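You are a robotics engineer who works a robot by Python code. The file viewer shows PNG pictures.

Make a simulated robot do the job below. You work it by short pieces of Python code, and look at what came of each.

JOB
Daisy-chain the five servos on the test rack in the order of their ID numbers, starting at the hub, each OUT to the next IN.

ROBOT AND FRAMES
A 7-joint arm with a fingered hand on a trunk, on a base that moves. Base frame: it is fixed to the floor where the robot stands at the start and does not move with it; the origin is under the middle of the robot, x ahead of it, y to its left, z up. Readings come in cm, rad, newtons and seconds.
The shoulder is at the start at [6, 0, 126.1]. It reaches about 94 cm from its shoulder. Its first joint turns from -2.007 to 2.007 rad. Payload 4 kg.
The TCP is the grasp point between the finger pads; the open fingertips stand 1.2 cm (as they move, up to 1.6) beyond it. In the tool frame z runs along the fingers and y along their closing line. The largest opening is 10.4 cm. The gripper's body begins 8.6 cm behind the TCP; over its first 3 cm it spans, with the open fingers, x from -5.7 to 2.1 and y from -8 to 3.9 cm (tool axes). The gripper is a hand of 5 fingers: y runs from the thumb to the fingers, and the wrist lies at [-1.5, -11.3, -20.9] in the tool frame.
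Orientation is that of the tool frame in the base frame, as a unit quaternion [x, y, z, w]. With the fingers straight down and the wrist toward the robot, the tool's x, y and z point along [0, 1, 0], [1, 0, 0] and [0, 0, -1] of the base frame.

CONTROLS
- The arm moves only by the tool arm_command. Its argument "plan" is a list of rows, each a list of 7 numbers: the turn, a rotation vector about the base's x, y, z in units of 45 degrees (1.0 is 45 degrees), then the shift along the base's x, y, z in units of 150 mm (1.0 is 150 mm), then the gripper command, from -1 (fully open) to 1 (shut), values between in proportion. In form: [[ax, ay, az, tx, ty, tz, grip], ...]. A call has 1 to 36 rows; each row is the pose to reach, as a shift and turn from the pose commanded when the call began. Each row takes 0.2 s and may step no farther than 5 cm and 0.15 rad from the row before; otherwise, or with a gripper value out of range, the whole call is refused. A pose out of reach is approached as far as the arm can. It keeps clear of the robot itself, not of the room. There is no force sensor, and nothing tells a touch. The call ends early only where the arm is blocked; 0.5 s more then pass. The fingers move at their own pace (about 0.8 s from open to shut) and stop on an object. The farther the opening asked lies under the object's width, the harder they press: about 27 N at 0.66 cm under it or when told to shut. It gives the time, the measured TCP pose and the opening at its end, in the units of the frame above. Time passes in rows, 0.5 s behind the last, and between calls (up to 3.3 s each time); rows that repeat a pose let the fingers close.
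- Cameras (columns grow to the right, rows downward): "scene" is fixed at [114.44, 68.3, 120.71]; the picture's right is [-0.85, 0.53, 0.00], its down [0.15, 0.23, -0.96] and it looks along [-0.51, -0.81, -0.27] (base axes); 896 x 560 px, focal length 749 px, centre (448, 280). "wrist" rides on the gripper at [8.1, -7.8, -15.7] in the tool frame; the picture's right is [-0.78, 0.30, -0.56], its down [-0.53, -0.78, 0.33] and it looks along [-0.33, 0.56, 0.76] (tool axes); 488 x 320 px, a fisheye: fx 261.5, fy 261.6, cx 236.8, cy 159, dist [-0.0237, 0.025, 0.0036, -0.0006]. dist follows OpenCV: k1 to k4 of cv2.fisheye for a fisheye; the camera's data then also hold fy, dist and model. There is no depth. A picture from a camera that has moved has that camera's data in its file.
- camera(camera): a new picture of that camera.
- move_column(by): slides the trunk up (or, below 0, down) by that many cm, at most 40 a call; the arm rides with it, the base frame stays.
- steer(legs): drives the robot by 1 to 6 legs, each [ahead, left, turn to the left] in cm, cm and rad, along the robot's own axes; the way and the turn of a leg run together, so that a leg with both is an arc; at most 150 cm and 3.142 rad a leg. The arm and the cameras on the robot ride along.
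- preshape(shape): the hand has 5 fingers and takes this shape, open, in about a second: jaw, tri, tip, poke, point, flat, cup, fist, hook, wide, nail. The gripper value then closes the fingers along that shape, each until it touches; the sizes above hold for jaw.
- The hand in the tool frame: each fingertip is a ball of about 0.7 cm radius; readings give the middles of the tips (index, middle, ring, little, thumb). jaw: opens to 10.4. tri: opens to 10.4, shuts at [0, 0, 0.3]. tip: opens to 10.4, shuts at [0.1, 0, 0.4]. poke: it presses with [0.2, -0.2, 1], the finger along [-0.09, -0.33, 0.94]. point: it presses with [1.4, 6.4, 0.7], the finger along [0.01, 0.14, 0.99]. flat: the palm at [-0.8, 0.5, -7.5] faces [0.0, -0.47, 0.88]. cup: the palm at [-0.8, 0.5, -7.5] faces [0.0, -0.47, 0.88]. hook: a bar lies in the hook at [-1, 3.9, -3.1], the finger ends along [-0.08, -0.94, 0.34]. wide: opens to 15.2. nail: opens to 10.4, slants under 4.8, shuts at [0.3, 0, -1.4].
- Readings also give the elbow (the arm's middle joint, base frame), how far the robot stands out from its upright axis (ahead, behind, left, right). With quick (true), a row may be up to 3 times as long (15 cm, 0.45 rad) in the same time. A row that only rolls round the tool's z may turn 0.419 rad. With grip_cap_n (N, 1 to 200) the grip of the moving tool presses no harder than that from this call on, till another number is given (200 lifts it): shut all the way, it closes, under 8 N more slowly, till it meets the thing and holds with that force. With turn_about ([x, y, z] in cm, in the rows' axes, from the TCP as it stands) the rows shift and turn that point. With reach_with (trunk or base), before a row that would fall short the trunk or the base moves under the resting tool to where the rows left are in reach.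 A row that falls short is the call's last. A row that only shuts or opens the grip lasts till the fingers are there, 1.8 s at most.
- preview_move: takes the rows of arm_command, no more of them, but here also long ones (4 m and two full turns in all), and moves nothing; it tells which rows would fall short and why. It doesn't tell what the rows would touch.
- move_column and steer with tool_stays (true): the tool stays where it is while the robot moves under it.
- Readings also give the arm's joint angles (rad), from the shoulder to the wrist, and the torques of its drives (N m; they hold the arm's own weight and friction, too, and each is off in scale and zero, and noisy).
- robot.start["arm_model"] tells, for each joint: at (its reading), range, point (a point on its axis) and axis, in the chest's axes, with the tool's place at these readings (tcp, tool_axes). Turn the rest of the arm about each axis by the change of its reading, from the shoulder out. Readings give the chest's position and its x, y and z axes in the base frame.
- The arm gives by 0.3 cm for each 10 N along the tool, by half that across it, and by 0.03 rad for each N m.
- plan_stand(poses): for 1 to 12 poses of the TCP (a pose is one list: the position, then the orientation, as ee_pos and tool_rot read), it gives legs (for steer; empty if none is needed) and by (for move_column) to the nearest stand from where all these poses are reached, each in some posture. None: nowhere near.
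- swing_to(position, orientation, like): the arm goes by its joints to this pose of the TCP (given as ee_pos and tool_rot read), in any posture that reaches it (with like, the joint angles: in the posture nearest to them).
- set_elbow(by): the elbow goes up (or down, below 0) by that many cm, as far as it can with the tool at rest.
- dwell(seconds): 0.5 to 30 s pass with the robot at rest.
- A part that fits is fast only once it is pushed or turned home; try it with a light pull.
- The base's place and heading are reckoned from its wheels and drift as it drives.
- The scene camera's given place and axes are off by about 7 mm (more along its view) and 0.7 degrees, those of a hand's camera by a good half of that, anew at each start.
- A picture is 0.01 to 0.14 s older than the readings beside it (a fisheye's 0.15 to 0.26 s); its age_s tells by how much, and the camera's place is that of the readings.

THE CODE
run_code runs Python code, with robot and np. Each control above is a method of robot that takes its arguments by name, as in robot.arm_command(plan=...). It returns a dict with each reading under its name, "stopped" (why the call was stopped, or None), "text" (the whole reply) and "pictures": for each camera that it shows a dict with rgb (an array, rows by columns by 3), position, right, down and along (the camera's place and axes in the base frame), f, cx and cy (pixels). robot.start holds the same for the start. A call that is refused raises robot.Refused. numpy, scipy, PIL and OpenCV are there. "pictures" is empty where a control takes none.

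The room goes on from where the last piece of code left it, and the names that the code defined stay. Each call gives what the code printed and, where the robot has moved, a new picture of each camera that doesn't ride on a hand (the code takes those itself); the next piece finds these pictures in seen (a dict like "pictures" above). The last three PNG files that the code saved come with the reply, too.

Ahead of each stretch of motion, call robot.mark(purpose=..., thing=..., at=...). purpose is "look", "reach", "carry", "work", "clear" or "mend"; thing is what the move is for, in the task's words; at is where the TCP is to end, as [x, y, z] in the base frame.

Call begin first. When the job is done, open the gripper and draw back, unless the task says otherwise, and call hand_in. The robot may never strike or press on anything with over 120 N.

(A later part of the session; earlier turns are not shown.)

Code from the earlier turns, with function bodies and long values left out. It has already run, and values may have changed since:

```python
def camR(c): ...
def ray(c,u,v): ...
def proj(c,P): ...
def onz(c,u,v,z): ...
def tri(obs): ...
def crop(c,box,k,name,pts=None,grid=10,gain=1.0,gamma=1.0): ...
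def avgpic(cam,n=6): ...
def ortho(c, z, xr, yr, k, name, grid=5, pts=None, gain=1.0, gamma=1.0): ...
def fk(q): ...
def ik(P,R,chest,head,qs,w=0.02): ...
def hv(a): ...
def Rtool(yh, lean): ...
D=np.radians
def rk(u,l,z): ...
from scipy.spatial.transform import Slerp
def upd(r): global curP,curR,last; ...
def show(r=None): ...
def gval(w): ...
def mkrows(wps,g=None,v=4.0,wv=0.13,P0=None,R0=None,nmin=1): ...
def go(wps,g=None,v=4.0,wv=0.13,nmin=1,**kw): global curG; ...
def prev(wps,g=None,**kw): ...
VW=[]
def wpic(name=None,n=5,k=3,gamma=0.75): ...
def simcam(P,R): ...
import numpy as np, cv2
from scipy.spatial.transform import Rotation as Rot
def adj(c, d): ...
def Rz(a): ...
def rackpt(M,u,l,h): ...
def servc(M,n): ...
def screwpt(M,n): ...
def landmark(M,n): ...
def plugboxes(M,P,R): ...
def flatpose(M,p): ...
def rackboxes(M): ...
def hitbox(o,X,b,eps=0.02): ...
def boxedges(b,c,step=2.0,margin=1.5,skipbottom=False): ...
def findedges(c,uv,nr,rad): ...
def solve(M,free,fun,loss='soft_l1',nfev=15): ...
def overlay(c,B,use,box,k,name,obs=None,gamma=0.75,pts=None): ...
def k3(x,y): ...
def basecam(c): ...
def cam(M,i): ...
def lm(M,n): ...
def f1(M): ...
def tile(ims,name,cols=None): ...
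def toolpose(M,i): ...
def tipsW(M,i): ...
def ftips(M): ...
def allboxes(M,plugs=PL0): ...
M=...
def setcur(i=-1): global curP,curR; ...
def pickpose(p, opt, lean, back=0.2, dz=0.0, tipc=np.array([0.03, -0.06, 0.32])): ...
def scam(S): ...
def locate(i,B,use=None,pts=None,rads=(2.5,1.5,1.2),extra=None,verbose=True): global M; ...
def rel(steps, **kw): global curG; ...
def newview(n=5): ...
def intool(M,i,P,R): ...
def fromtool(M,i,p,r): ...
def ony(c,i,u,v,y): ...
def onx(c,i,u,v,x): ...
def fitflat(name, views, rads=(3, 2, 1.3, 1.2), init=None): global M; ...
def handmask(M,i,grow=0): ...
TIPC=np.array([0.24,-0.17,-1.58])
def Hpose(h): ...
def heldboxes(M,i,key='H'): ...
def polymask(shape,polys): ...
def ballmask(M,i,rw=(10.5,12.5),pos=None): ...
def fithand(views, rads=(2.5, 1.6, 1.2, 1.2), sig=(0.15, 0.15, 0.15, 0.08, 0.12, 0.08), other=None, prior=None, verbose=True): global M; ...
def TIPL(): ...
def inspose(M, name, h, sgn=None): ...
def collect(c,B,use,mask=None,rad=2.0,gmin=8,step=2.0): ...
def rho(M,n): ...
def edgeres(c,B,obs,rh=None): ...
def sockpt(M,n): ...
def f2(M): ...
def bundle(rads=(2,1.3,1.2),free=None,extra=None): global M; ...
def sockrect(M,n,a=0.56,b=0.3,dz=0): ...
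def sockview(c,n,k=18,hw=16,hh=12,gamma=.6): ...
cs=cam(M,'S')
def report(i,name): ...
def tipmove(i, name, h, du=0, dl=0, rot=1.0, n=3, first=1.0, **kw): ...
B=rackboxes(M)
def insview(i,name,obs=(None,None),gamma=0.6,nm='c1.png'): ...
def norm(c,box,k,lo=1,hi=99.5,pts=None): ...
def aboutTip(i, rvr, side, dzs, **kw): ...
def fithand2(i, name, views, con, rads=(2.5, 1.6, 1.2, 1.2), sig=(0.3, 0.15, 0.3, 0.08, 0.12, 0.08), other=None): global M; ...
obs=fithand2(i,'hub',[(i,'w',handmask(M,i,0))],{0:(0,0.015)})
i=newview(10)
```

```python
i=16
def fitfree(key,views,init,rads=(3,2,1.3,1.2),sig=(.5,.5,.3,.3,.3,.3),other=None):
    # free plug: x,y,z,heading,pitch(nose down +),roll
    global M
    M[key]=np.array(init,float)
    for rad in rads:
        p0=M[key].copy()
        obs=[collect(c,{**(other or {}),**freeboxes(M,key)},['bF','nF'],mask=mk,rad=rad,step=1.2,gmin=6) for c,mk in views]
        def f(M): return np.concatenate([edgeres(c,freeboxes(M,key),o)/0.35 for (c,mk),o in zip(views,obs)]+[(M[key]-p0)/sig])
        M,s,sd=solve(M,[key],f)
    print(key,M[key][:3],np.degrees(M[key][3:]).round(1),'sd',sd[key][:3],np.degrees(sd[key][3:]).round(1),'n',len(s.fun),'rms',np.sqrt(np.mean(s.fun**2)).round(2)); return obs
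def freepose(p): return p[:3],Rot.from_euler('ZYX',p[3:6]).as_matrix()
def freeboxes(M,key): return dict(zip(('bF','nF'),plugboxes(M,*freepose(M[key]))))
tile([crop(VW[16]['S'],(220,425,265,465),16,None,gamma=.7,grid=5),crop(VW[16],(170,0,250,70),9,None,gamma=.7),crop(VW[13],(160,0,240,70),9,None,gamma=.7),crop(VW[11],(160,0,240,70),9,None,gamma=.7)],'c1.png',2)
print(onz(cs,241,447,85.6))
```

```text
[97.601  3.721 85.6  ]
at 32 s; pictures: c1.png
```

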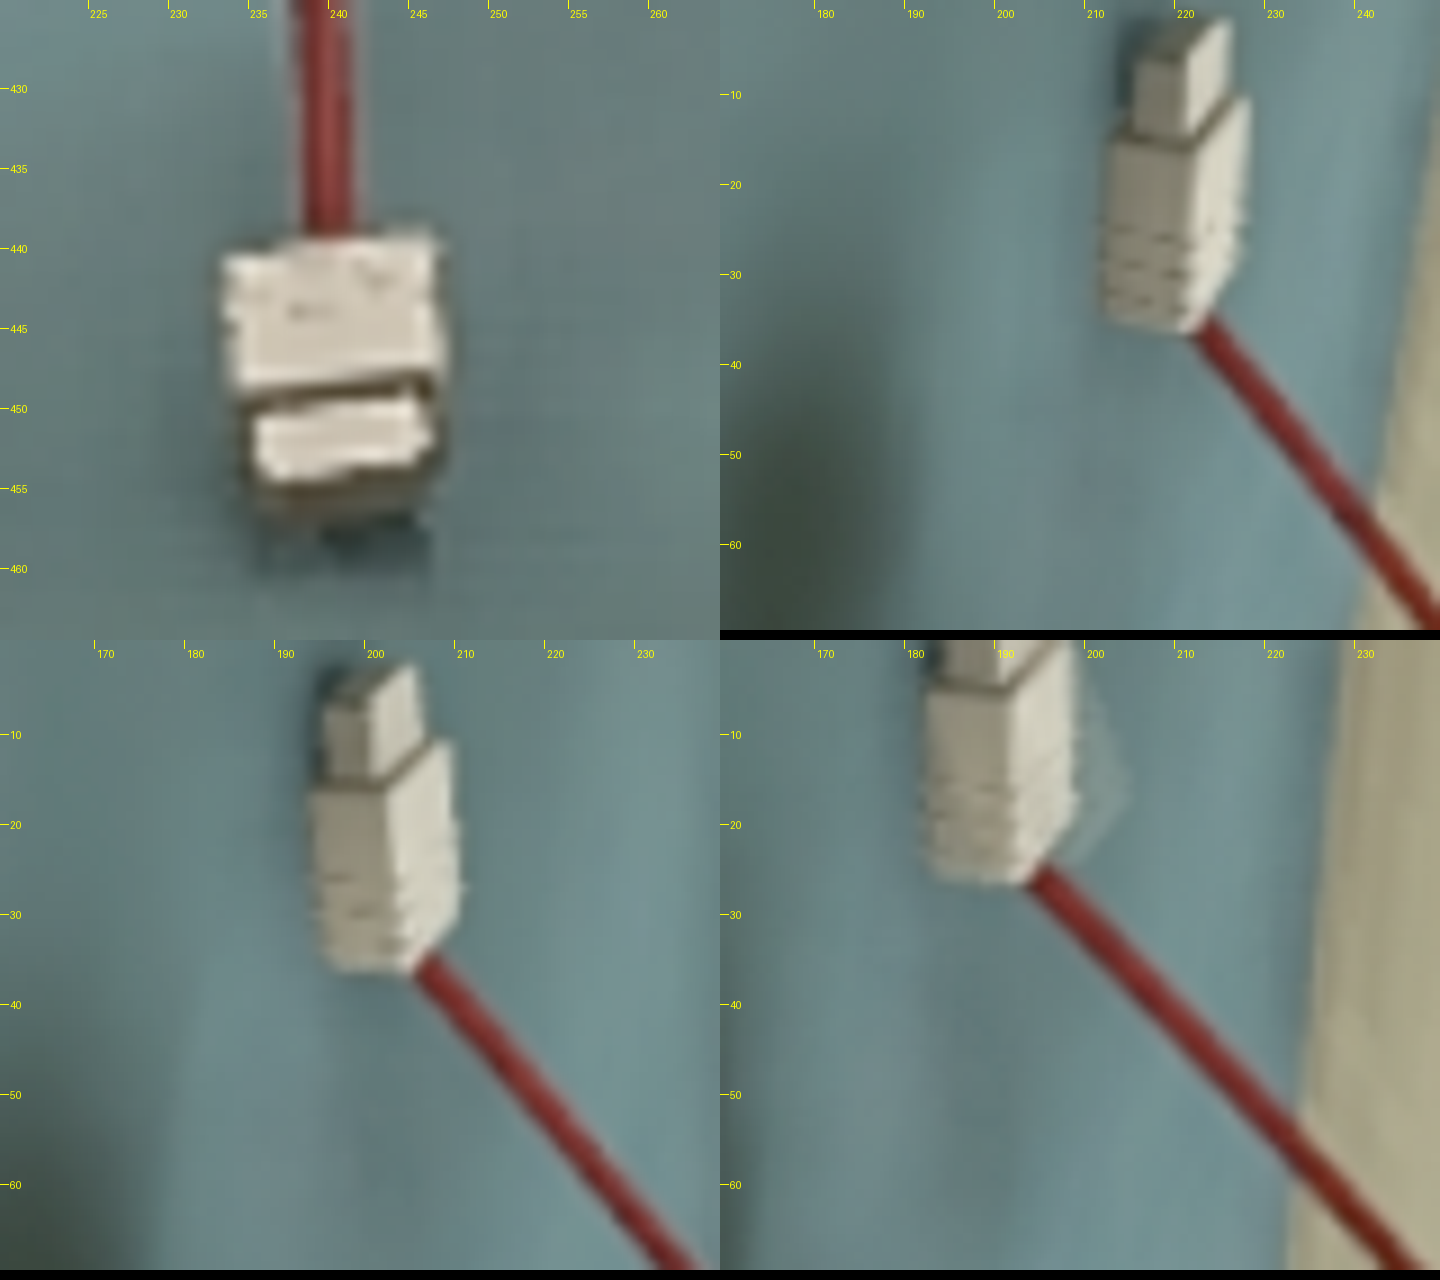

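```python
M['plug']=np.array([1.61,1.16,0.70,0.72,0.91,0.36])
M['H']=np.r_[-0.25,-0.25,-0.93,0,0,0]
obs=fithand2(16,'hub',[(16,'w',handmask(M,16,0))],{0:(-0.03,0.04)},sig=(.3,.1,.3,.02,.05,.03))
p_,r_=Hpose(M['H']); print('t',p_@r_[:,2],'n',p_@r_[:,0])
insview(16,'hub',(obs[0],None))
def ztop(M): return M['z0'][0]+M['plate'][2]+M['serv'][2]+0.04
def cornerpose(M,sv,su,sl,inside=0.55):
    u,l=servc(M,sv); apex=rackpt(M,u+su*M['serv'][0]/2,l+sl*M['serv'][1]/2,0); hd=M['rack'][2]+np.arctan2(-sl,-su)
    P=apex+inside*hv(hd); P[2]=ztop(M)+M['plug'][2]/2; return P,hd
def toolfor(Pp,Rp):
    p_,r_=Hpose(M['H']); R=Rp@r_.T; return Pp-R@p_,R
Pc,hc=cornerpose(M,'hub',1,-1); Pl,Rl=toolfor(Pc,Rz(hc)); print(Pc,np.degrees(hc),Pl,Rl)
setcur()
def Rmix(A,Bm,t): return Slerp([0,1],Rot.from_matrix([A,Bm]))(t).as_matrix()
wps=[(curP+[0,0,1.2],curR,1.0),((curP+Pl)/2+[0,0,2.6],Rmix(curR,Rl,0.5)),(Pl+[0,0,1.6],Rl),(Pl+[0,0,0.9],Rl,1.0)]
prev(wps)
```

```text
H [-0.374 -0.225 -0.789] [-0.7 -2.2  1.1] sd [0.038 0.042 0.083] [1.2 1.8 1.2] n 59 rms 0.83
tip - socket (u,l,h) [-0.026  0.039 -0.002] axis tilt u,l [ 3.3 -4.2] yaw 0.7
t 0.4586606680418286 n -0.7471875866404042
[87.371 -2.89  89.023] 117.13058482926967 [87.218 -2.128 88.564] [[-0.4    0.88  -0.254]
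 [ 0.738  0.474  0.48 ]
 [ 0.543  0.005 -0.84 ]]
16 every row is in reach
fingertips at the last pose, as now bent (base frame): [[88.2, -2.3, 90.7], [88.5, -5.7, 93.6], [89.3, -7.3, 93.2], [89.7, -8.5, 93.1], [86.4, -3.5, 90.8]]
at 32 s; pictures: scene, c1.png
```

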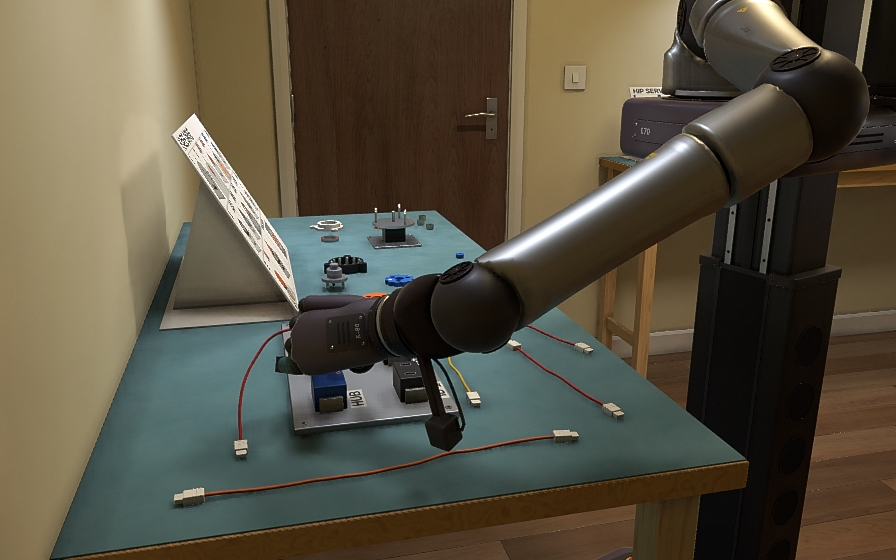

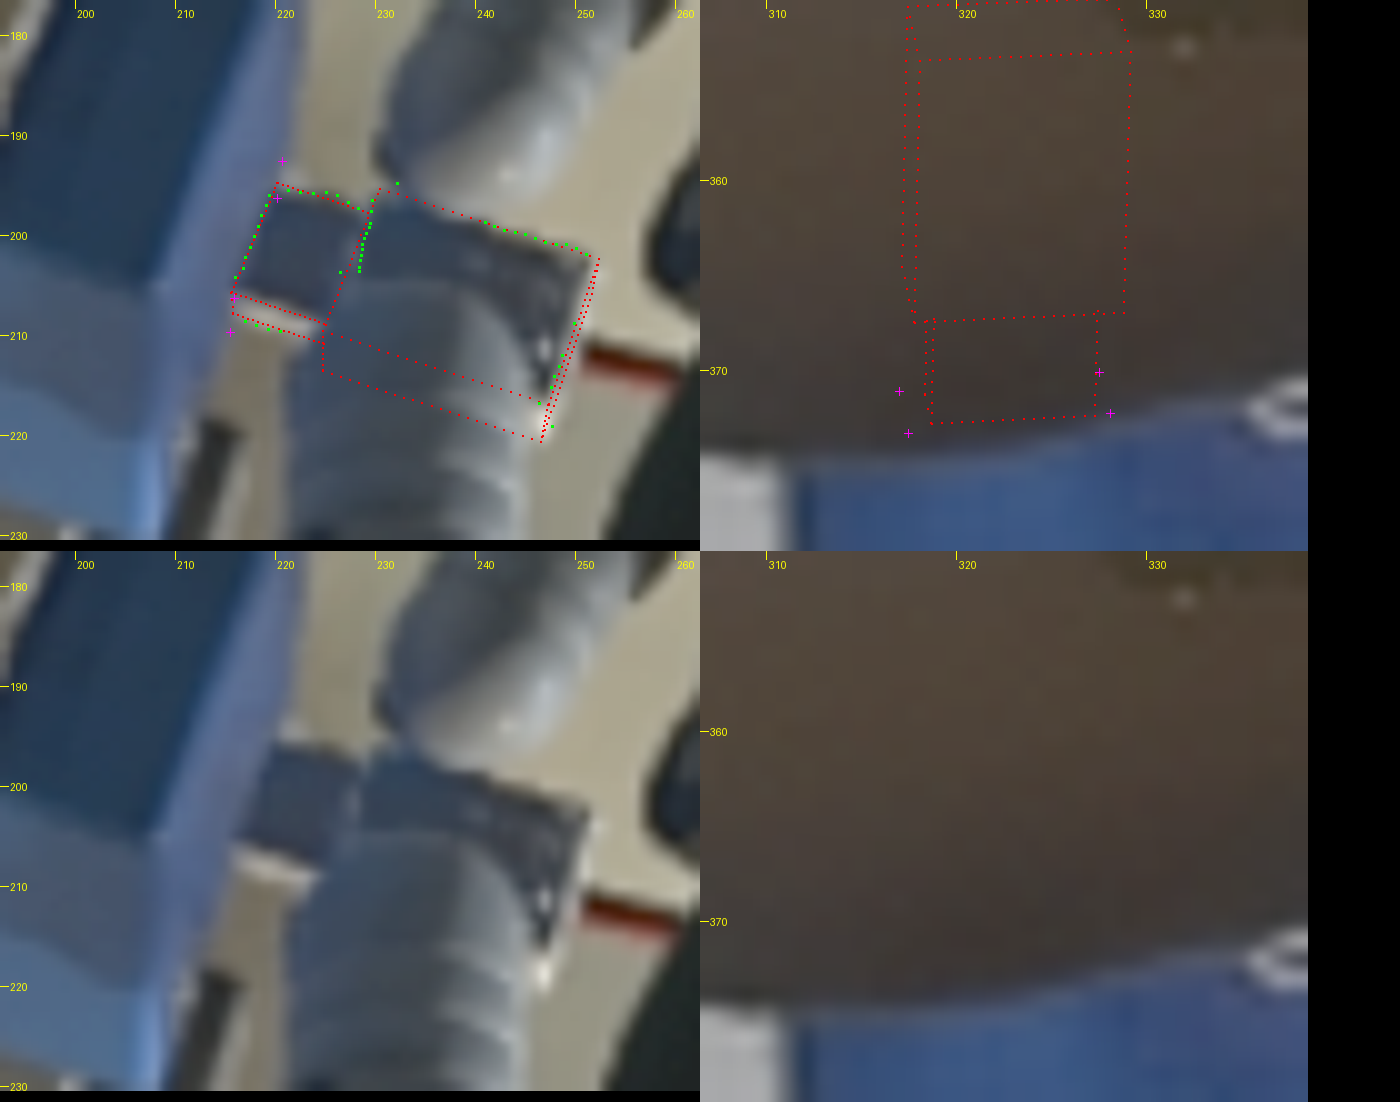

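```python
robot.mark(purpose="mend",thing="first plug: rest it on the hub's corner for a firm grip",at=[float(x) for x in Pl])
go(wps,v=2.0,wv=0.11)
i=newview(); B=rackboxes(M); ob=locate(i,B)
Bh=heldboxes(M,i); Bq={**B,**Bh}
overlay(cam(M,i),Bq,list(Bq),(160,140,290,270),9,'c1.png',obs=ob,gamma=0.7)
overlay(scam(VW[i]['S']),Bh,list(Bh),(270,320,360,400),12,'c2.png',gamma=0.55)
```

```text
t 37.2 stopped None pos [87.19, -2.31, 89.55] rot [0.494, 0.822, 0.148, -0.243] w 0.49 tips [0.41, 0.86, -1.3] [0.36, -1.29, -1.52]
  q [0.801, 1.593, 0.92, 1.105, -0.166, 0.71, -0.852] tau [-0.65, -21.72, 6.98, -1.77, 0.72, -0.06, -0.02] elbow [54.16, -25.14, 125.51] chest [24.18, 0.05, 126.46]
  rows 19 err [-0.03 -0.18  0.09] [ 0.1   0.16 -0.37]
view 17 n 320 rms 0.57 corr [ 0.065  0.036  0.039  0.001 -0.002  0.   ] tool [87.177 -2.324 89.514]
at 37 s; pictures: scene, c1.png, c2.png
```

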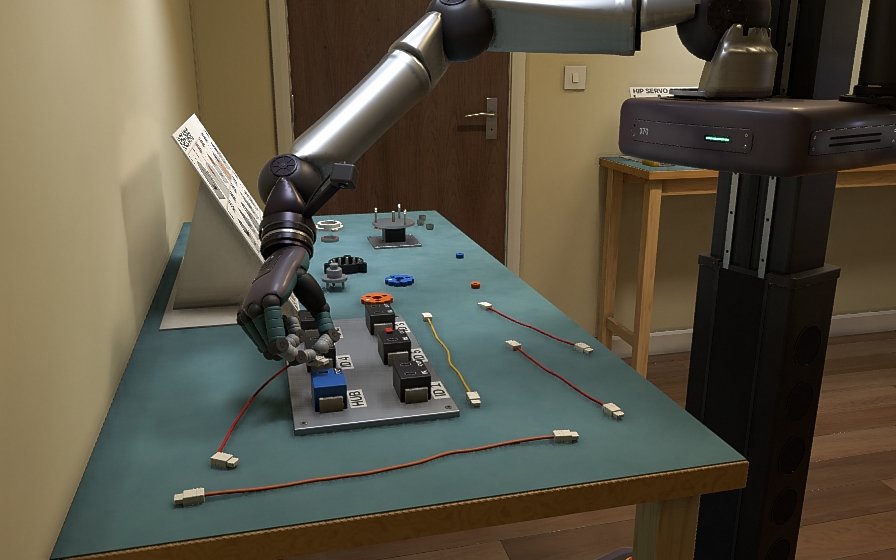

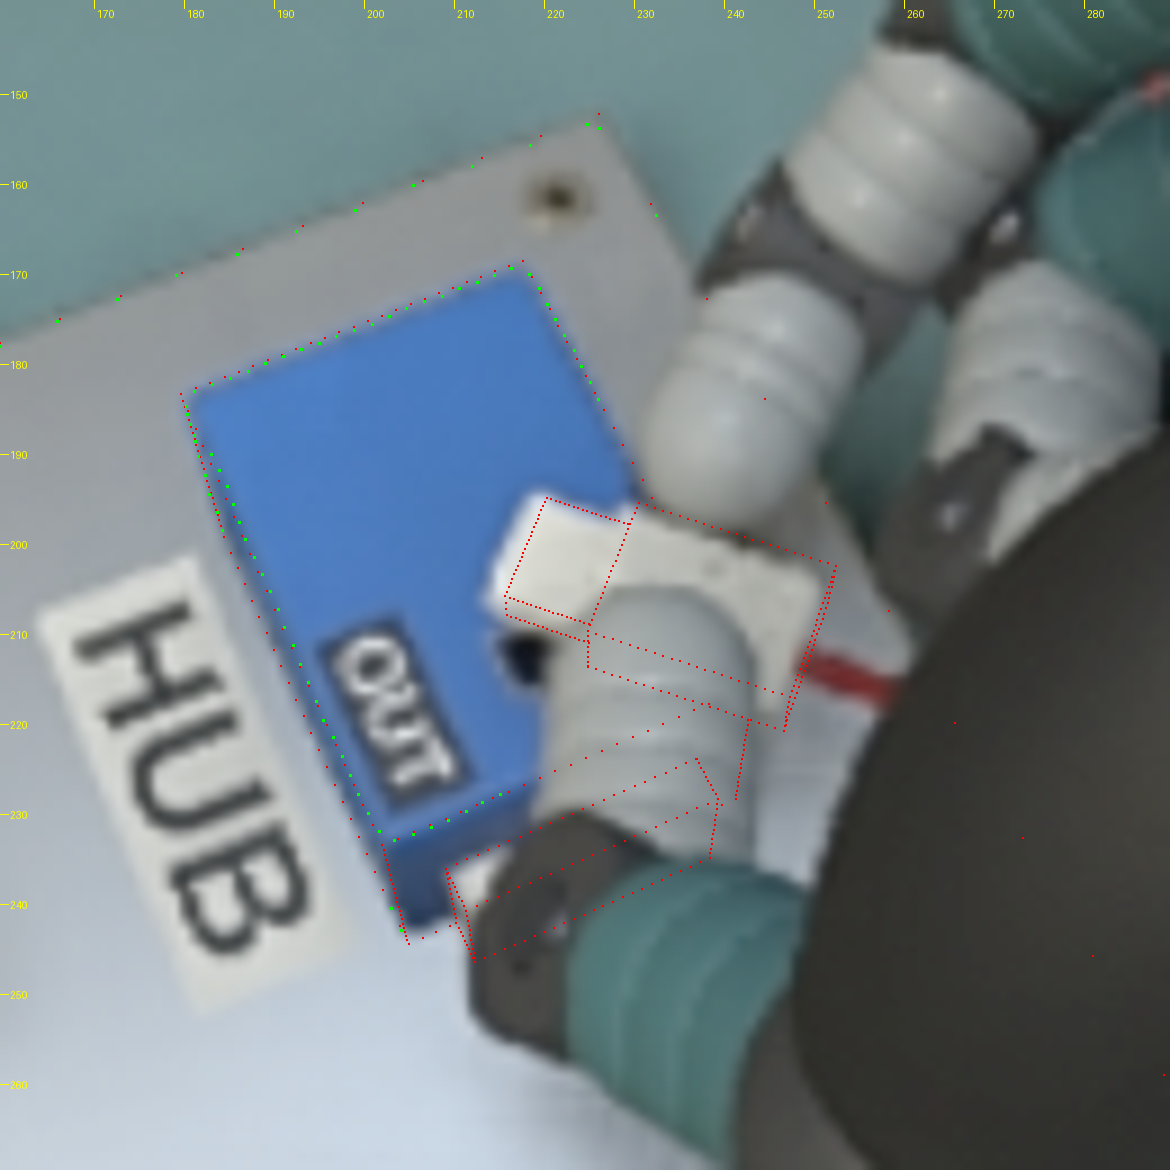

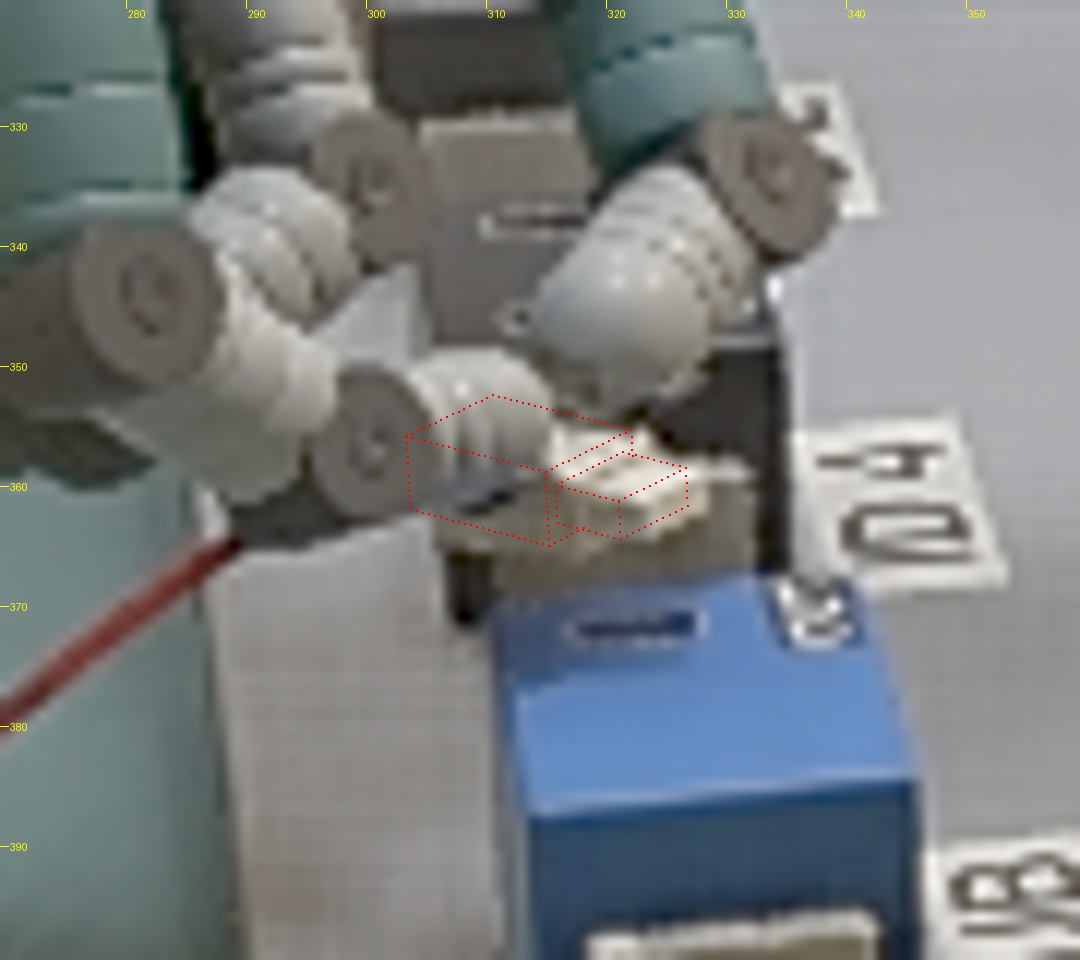

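```python
i=17
ms=polymask((560,896),[[(280,330),(340,325),(330,352),(321,354.5),(316,355),(315,359),(312,362),(303,364),(280,366)]])
obs=fithand([(i,'w',handmask(M,i,0)),(i,'s',ms)],sig=(.15,.15,.15,.08,.15,.08),rads=(2,1.5,1.2,1.2))
Bh=heldboxes(M,i)
Pp,Rp=fromtool(M,i,*Hpose(M['H'])); print(Pp-Pc,Rot.from_matrix(Rp).as_euler('ZYX',degrees=True),np.degrees(hc))
tile([overlay(cam(M,i),Bh,list(Bh),(205,185,265,230),12,None,obs=obs[0],gamma=0.8),overlay(scam(VW[i]['S']),Bh,list(Bh),(298,345,338,375),18,None,obs=obs[1],gamma=0.6),crop(VW[i]['S'],(200,440,250,478),14,None,gamma=.7,grid=5),crop(VW[i],(200,40,400,190),3.6,None,gamma=.7,grid=20)],'c1.png',2)
```

```text
H [-0.341 -0.242 -0.553] [0.8 4.7 2.5] sd [0.011 0.01  0.015] [1.6 1.  1.2] n 80 rms 1.28 tip [ 1.027 -0.197  0.117]
[-0.134 -0.068  0.768] [116.292  -6.917   1.939] 117.13058482926967
at 37 s; pictures: c1.png
```

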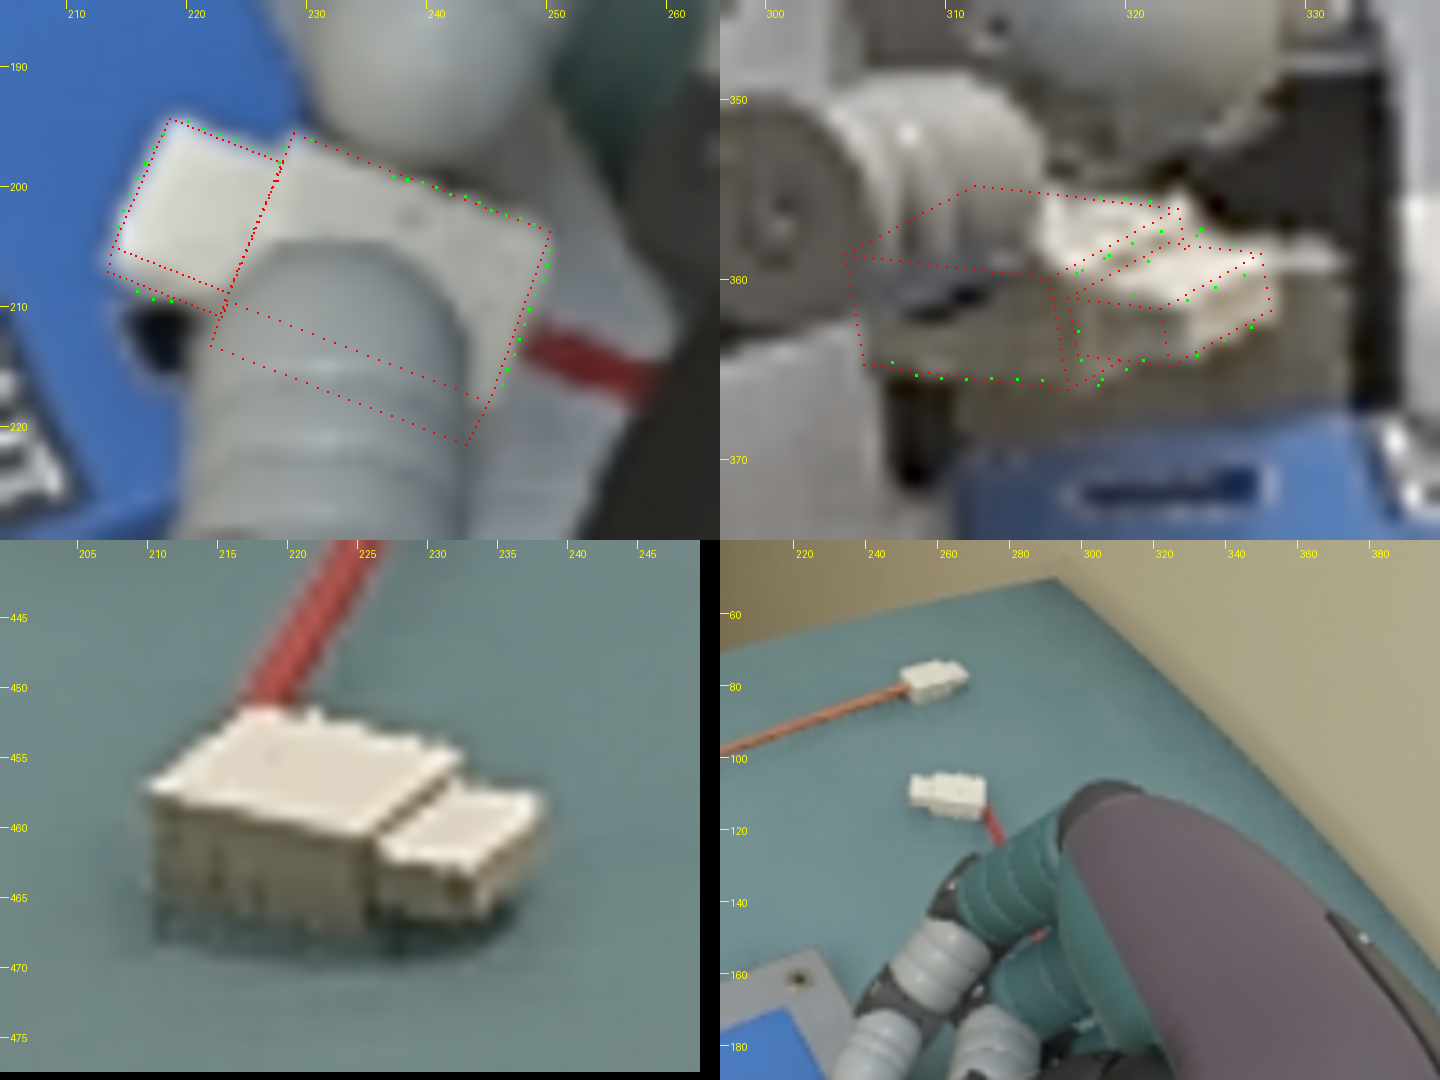

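```python
Pc,hc=cornerpose(M,'hub',1,-1,inside=0.47)
setcur()
def padpose(Pc,hc,opt,lean,back=0.33,up=0.07):
    R=Rtool(hc-np.pi/2,lean) if opt=='B' else Rtool(hc+np.pi/2,-lean)
    return Pc-back*hv(hc)+[0,0,up]-R@TIPC,R
def absrows(poses,**kw):
    # poses: list of (P,R,grip) in the base frame, from the present estimate
    return rel([(P-curP,Rot.from_matrix(R@curR.T).as_rotvec(),g) for P,R,g in poses],**kw)
Pl,Rl=toolfor(Pc,Rz(hc)); print(Pl-curP,np.degrees(Rot.from_matrix(Rl@curR.T).as_rotvec()))
p_,r_=Hpose(M['H']); Rl=Rmix(curR,Rl,0.0); Pl=Pc-Rl@p_
Pg,Rg=padpose(Pc,hc,'B',D(44))
g=gval(1.75); pin0=Pl+Rl@TIPC; pin1=Pg+Rg@TIPC; print(pin0-Pc,pin1-Pc)
seq=[(Pl+[0,0,0.35],Rl,None),(Pl+[0,0,0.02],Rl,None),(Pl+[0,0,0.02],Rl,None),(Pl+[0,0,0.02],Rl,g)]
for a,b in ((0.6,0.1),(1,0.45),(1,0.8),(1,1)):
    R=Rmix(Rl,Rg,b); pin=np.r_[pin0[:2]+(pin1-pin0)[:2]*a,pin0[2]+(pin1-pin0)[2]*b]; seq.append((pin-R@TIPC,R,g))
absrows(seq)
i=newview(); ob=locate(i,B)
Bc=dict(zip(('bF','nF'),plugboxes(M,Pc,Rz(hc))))
overlay(cam(M,i),{**B,**Bc},['shub','bF','nF'],(180,150,290,250),10,'c1.png',gamma=0.7,pts=proj(cam(M,i),tipsW(M,i)))
overlay(scam(VW[i]['S']),Bc,list(Bc),(270,330,360,400),13,'c2.png',gamma=0.55,pts=proj(cs,tipsW(M,i)))
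```

```text
[ 0.189 -0.032 -0.829] [-5.308 -4.839  0.721]
[ 0.091 -0.033  1.178] [ 0.15  -0.294  0.07 ]
t 39.9 stopped None pos [87.41, -2.27, 87.84] rot [0.482, 0.793, 0.191, -0.321] w 1.72 tips [0.34, 1.56, -1.26] [0.2, -1.71, -1.48]
  q [0.759, 1.73, 0.955, 0.88, -0.098, 0.93, -0.857] tau [-1.21, -21.21, 5.9, -1.47, 0.96, 0.34, -0.03] elbow [55.14, -23.7, 121.07] chest [24.18, 0.04, 126.46]
view 18 n 338 rms 0.78 corr [-0.003  0.048  0.019  0.003 -0.001 -0.001] tool [87.375 -2.225 87.779]
at 40 s; pictures: scene, c1.png, c2.png
```

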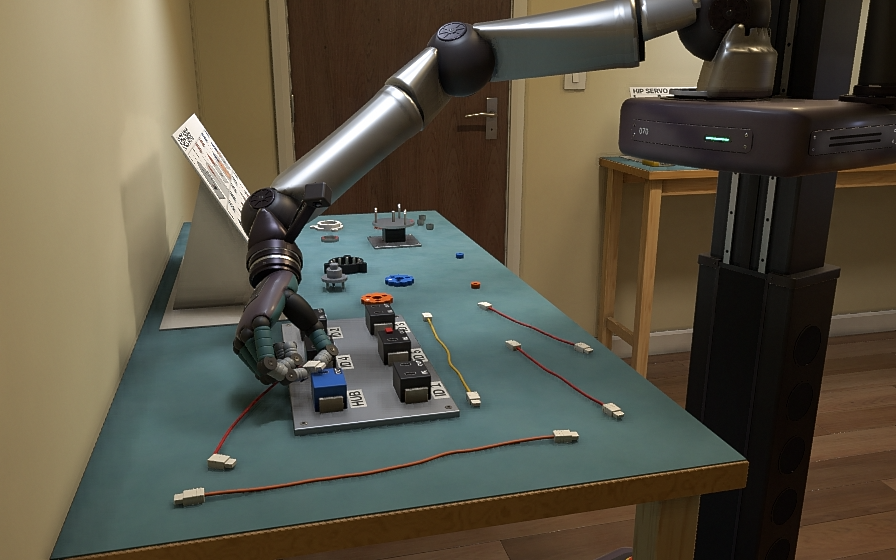

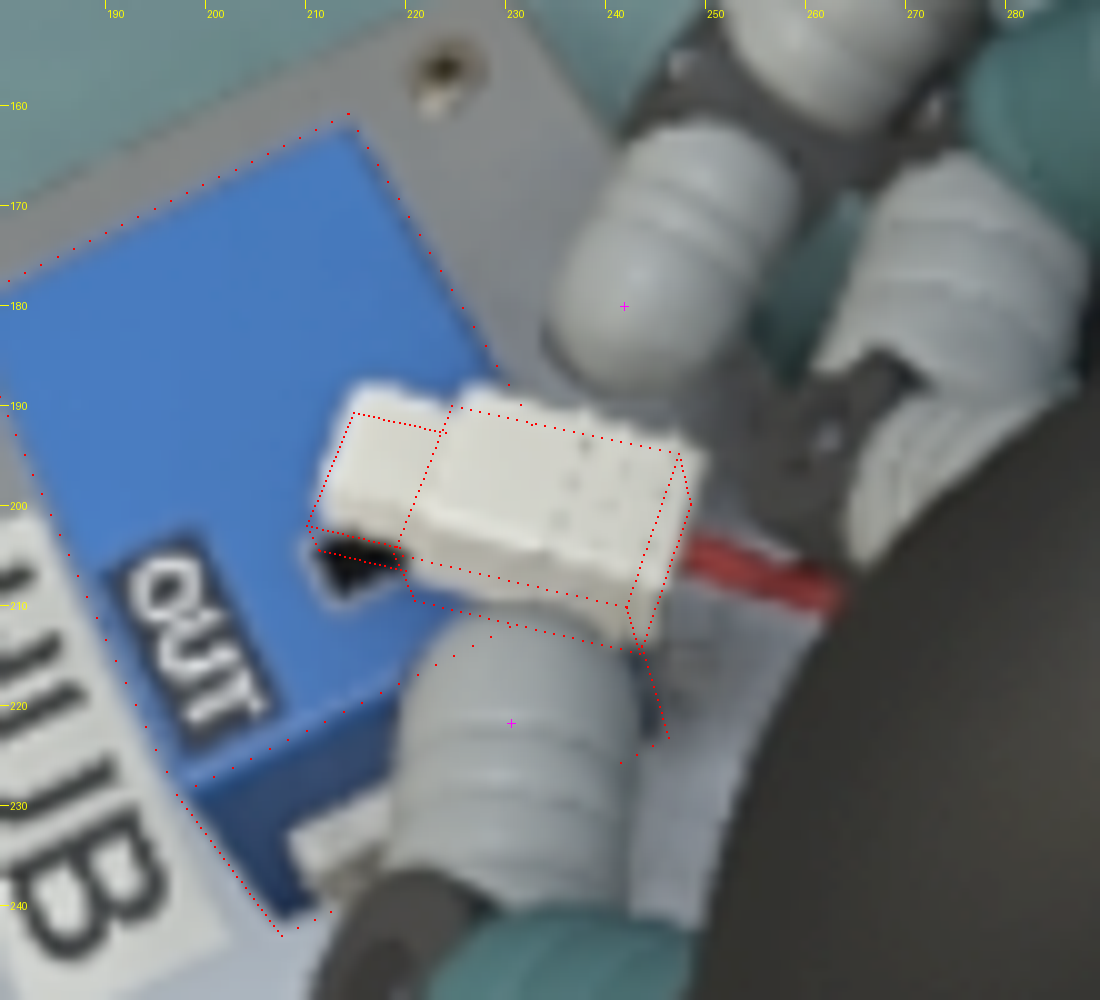

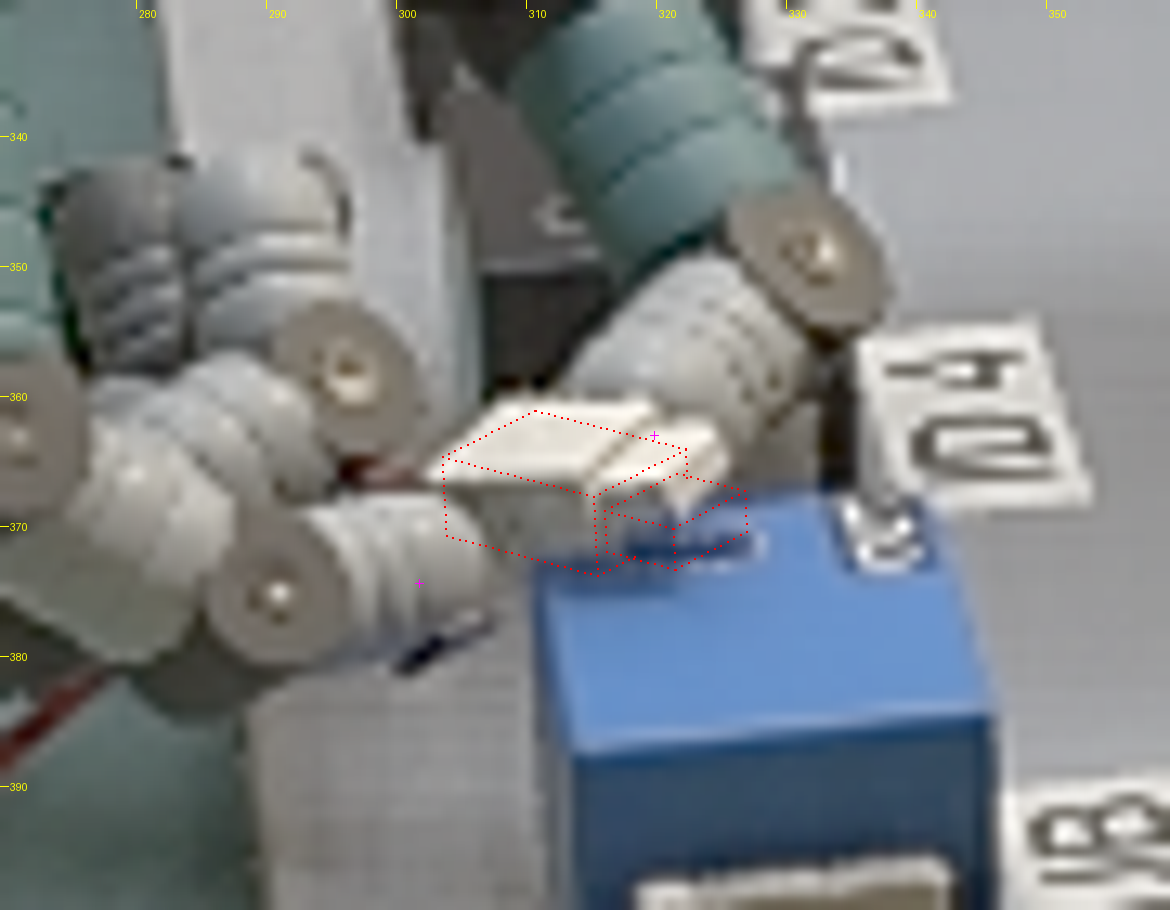

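```python
i=18
ms=polymask((560,896),[[(280,367),(303,367.5),(308,372),(308,380),(280,385)]])
obs=fitfree('F',[(cam(M,i),handmask(M,i,0)),(scam(VW[i]['S']),ms)],np.r_[Pc+[0.05,-0.05,0.1],hc,D(-14),D(-3)],other={'shub':B['shub']},rads=(2.5,1.8,1.3,1.2))
Bf=freeboxes(M,'F')
tile([overlay(cam(M,i),Bf,list(Bf),(205,178,265,223),12,None,obs=obs[0],gamma=0.8),overlay(scam(VW[i]['S']),Bf,list(Bf),(294,352,334,382),18,None,obs=obs[1],gamma=0.6)],'c1.png',2)
Pf,Rf=freepose(M['F']); print(Pf-Pc)
Pt,Rt=toolpose(M,i)
print('tips in plug frame',(tipsW(M,i)-Pf)@Rf,'TIPC',Rf.T@(Pt+Rt@TIPC-Pf))
print(tri([(cam(M,i),243,179.8),(cs,301.8,373.3)])[0],tri([(cam(M,i),231,222),(cs,319.5,360.5)])[0])
print([Rf.T@(q-Pf) for q in (tri([(cam(M,i),243,179.8),(cs,301.8,373.3)])[0],tri([(cam(M,i),231,222),(cs,319.5,360.5)])[0])])
crop(VW[i]['S'],(200,330,340,480),7,'c2.png',gamma=.6)
```

```text
F [87.498 -3.015 89.166] [118.9 -11.9  11.1] sd [0.006 0.007 0.009] [0.4 0.5 0.6] n 153 rms 0.75
[ 0.091 -0.054  0.143]
tips in plug frame [[ 0.032 -1.838  0.095]
 [-0.129  1.396 -0.432]] TIPC [-0.183 -0.093 -0.029]
[89.051 -2.144 89.014] [86.241 -3.932 89.223]
[array([-0.018, -1.776,  0.194]), array([-0.18 ,  1.533, -0.202])]
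at 40 s; pictures: c1.png, c2.png
```

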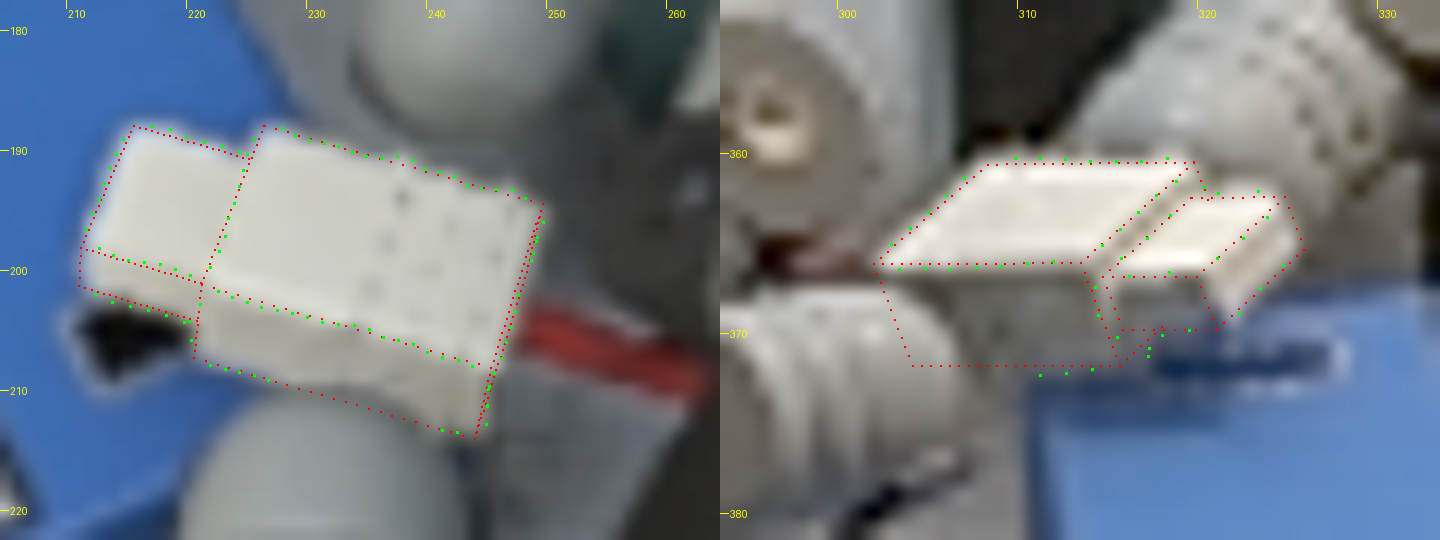

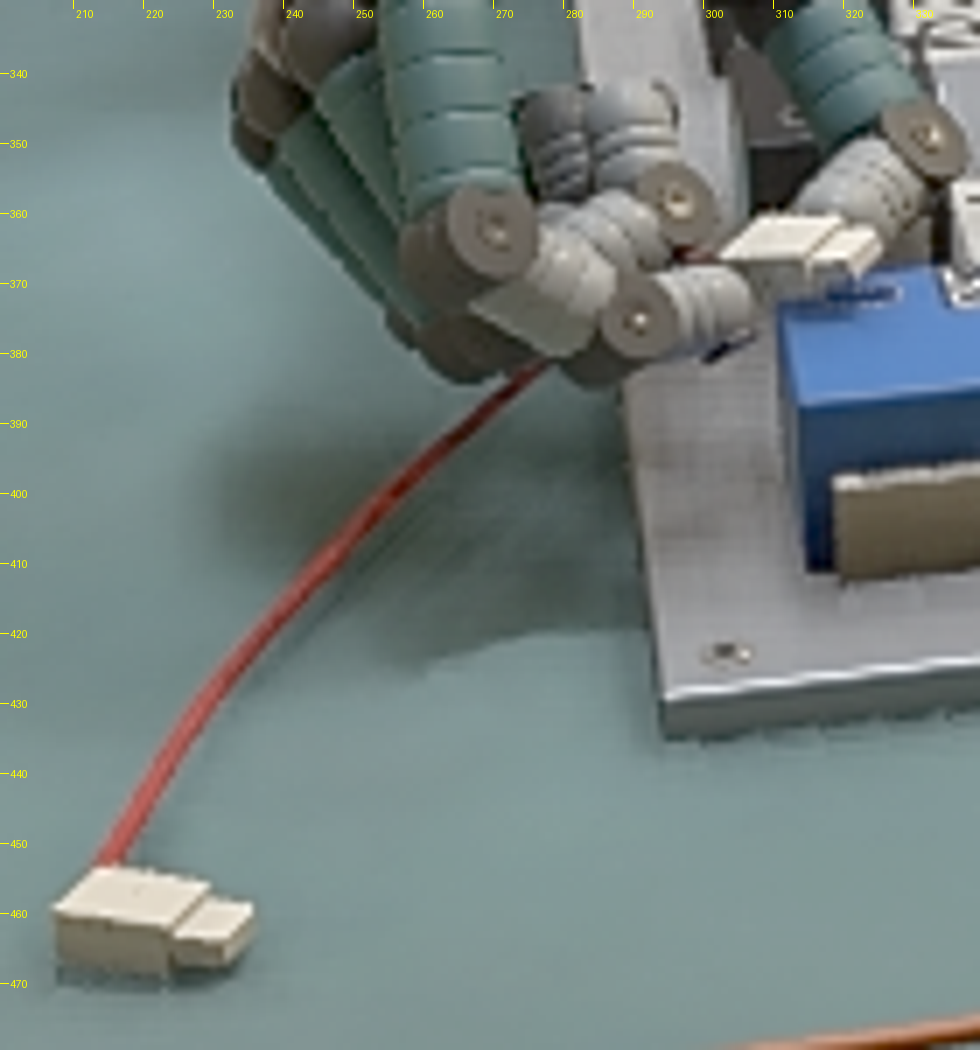

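```python
sh=Rf@[-0.15,0.13,0.0]; sh[2]=-0.03
rel([(sh,None,None),(sh,None,1.0)],grip_cap_n=25)
i=newview(); ob=locate(i,B)
tile([crop(VW[i],(200,170,270,230),10,None,gamma=0.8),crop(VW[i]['S'],(290,348,335,386),16,None,gamma=0.6)],'c2.png',2)
rel([([0,0,0.6],None,None),([0,0,1.4],None,None)])
i=newview(8); ob=locate(i,B)
M['H']=np.r_[0.24+0.22,-0.12,-1.58+0.14,0,0,0]
Bh=heldboxes(M,i)
tile([overlay(cam(M,i),Bh,list(Bh),(200,170,270,230),10,None,gamma=0.8),overlay(scam(VW[i]['S']),Bh,list(Bh),(290,336,335,374),16,None,gamma=0.6)],'c1.png',2)
```

```text
t 41.2 stopped None pos [87.38, -2.52, 87.77] rot [0.483, 0.793, 0.19, -0.32] w 0.93 tips [0.35, 1.03, -1.41] [0.31, -1.33, -1.7]
  q [0.763, 1.73, 0.955, 0.876, -0.098, 0.934, -0.859] tau [-1.38, -20.26, 5.95, -1.28, 0.58, 0.32, -0.11] elbow [55.07, -23.79, 120.98] chest [24.17, 0.04, 126.46]
view 19 n 329 rms 0.76 corr [-0.064  0.008 -0.042  0.001 -0.004  0.   ] tool [87.309 -2.383 87.809]
t 42.2 stopped None pos [87.25, -2.46, 89.16] rot [0.483, 0.793, 0.19, -0.32] w 0.6 tips [0.24, 0.93, -1.29] [0.13, -1.19, -1.63]
  q [0.773, 1.698, 0.953, 0.916, -0.094, 0.923, -0.841] tau [-0.17, -22.0, 6.58, -1.86, 0.89, 0.28, -0.05] elbow [54.78, -24.23, 122.05] chest [24.18, 0.05, 126.46]
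view 20 n 297 rms 0.66 corr [ 0.004  0.029  0.082  0.002 -0.004 -0.002] tool [87.255 -2.3   89.085]
at 42 s; pictures: scene, c2.png, c1.png
```

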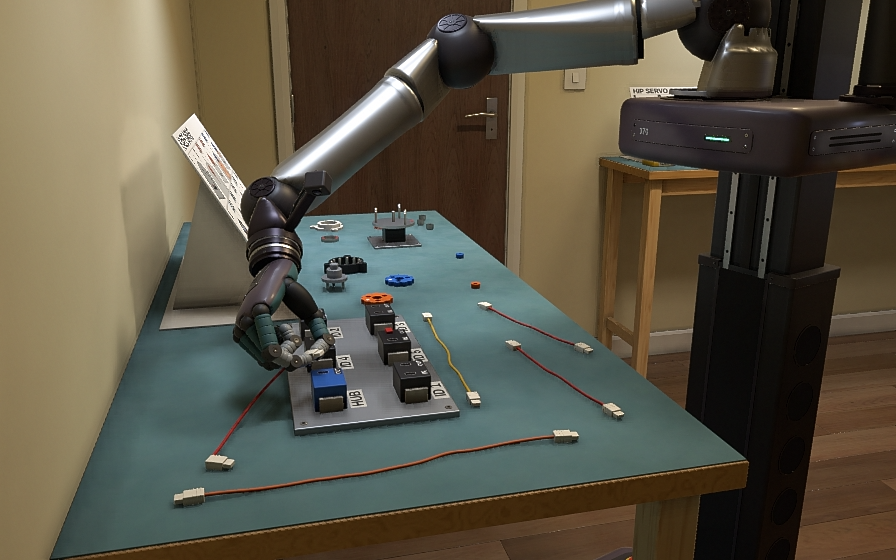

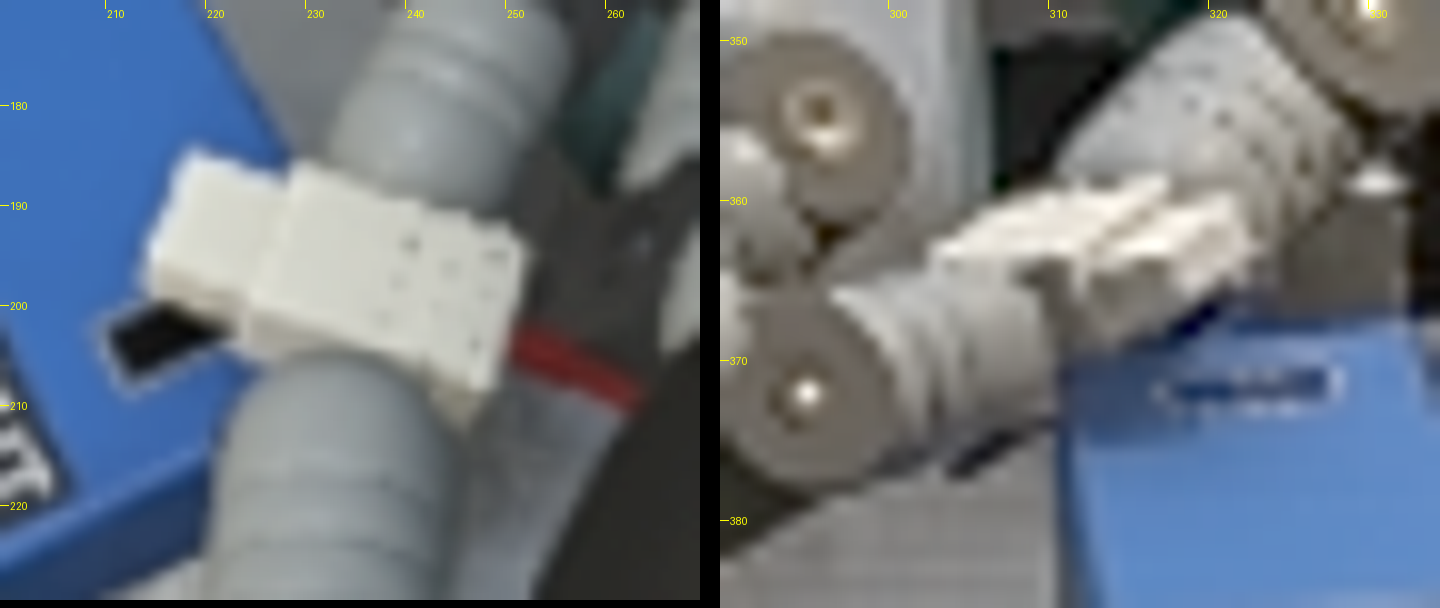

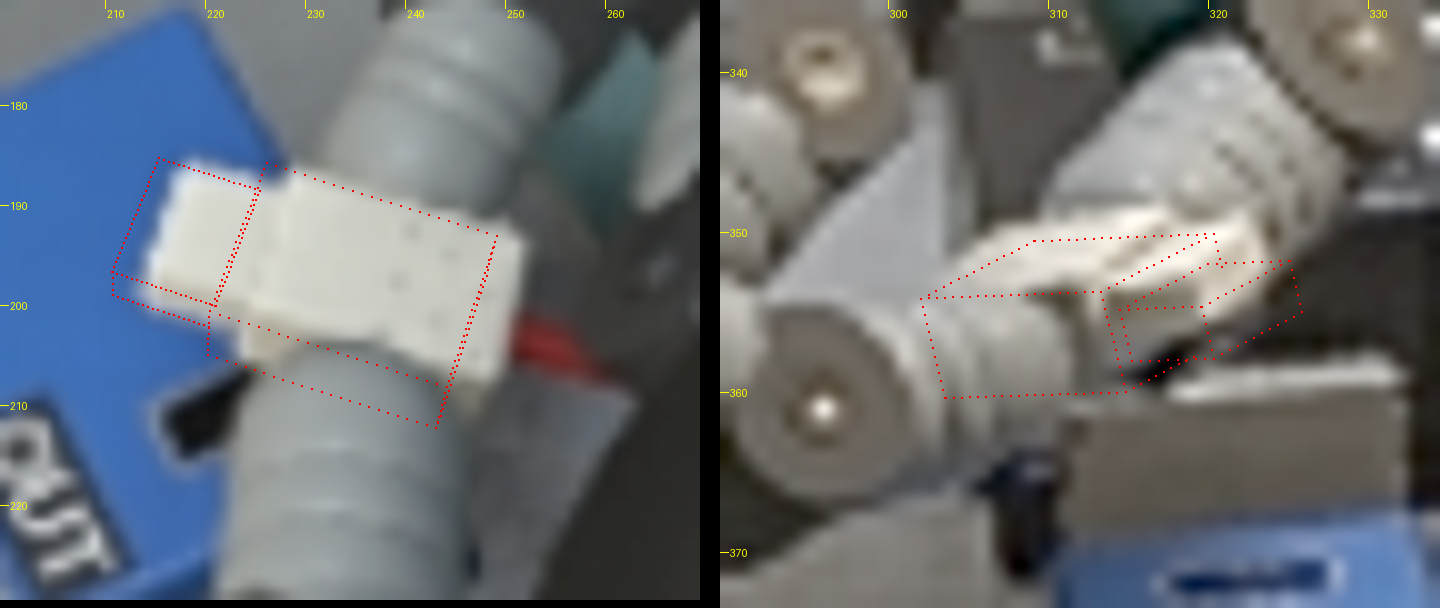

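```python
i=20
ms=polymask((560,896),[[(280,353),(302,353.5),(309,353.5),(312,357),(312,366),(280,375)],[(314,359.5),(322,356.5),(335,356),(335,365),(314,365)]])
M['H']=np.r_[0.3,-0.12,-1.56,D(3),D(3),D(3)]
mw=handmask(M,i,0); mw[:194,:]=False
obs=fithand([(i,'w',mw),(i,'s',ms)],sig=(.2,.2,.2,.15,.15,.15),rads=(2.5,1.8,1.3,1.2,1.2))
Bh=heldboxes(M,i)
tile([overlay(cam(M,i),Bh,list(Bh),(205,175,265,220),12,None,obs=obs[0],gamma=0.8),overlay(scam(VW[i]['S']),Bh,list(Bh),(294,340,334,370),18,None,obs=obs[1],gamma=0.6)],'c1.png',2)
p_,r_=Hpose(M['H']); print(r_, 'ball in plug frame',r_.T@(TIPC-p_))
H20=M['H'].copy()
setcur(); Pi,Ri=inspose(M,'hub',1.0); print(Pi,Ri)
wps=[((curP+Pi)/2+[0,0,1.6],Rmix(curR,Ri,0.5)),(Pi+[0,0,0.6],Ri),(Pi,Ri,0.8)]
prev(wps)
```

```text
H [ 0.333 -0.125 -1.622] [7.6 4.6 1.2] sd [0.007 0.008 0.01 ] [0.8 0.6 0.5] n 125 rms 0.83 tip [ 1.703 -0.195 -0.955]
[[ 0.898  0.016  0.439]
 [-0.046 -0.99   0.131]
 [ 0.437 -0.138 -0.889]] ball in plug frame [-0.064  0.038 -0.084]
[86.583 -3.632 90.833] [[ 0.119  0.983 -0.142]
 [ 0.423 -0.179 -0.888]
 [-0.898  0.046 -0.437]]
16 every row is in reach
fingertips at the last pose, as now bent (base frame): [[87.7, -2.8, 91.2], [87.0, 0.8, 94.0], [86.7, 0.8, 95.8], [86.4, 0.8, 97.0], [85.7, -2.2, 91.3]]
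at 42 s; pictures: scene, c1.png
```

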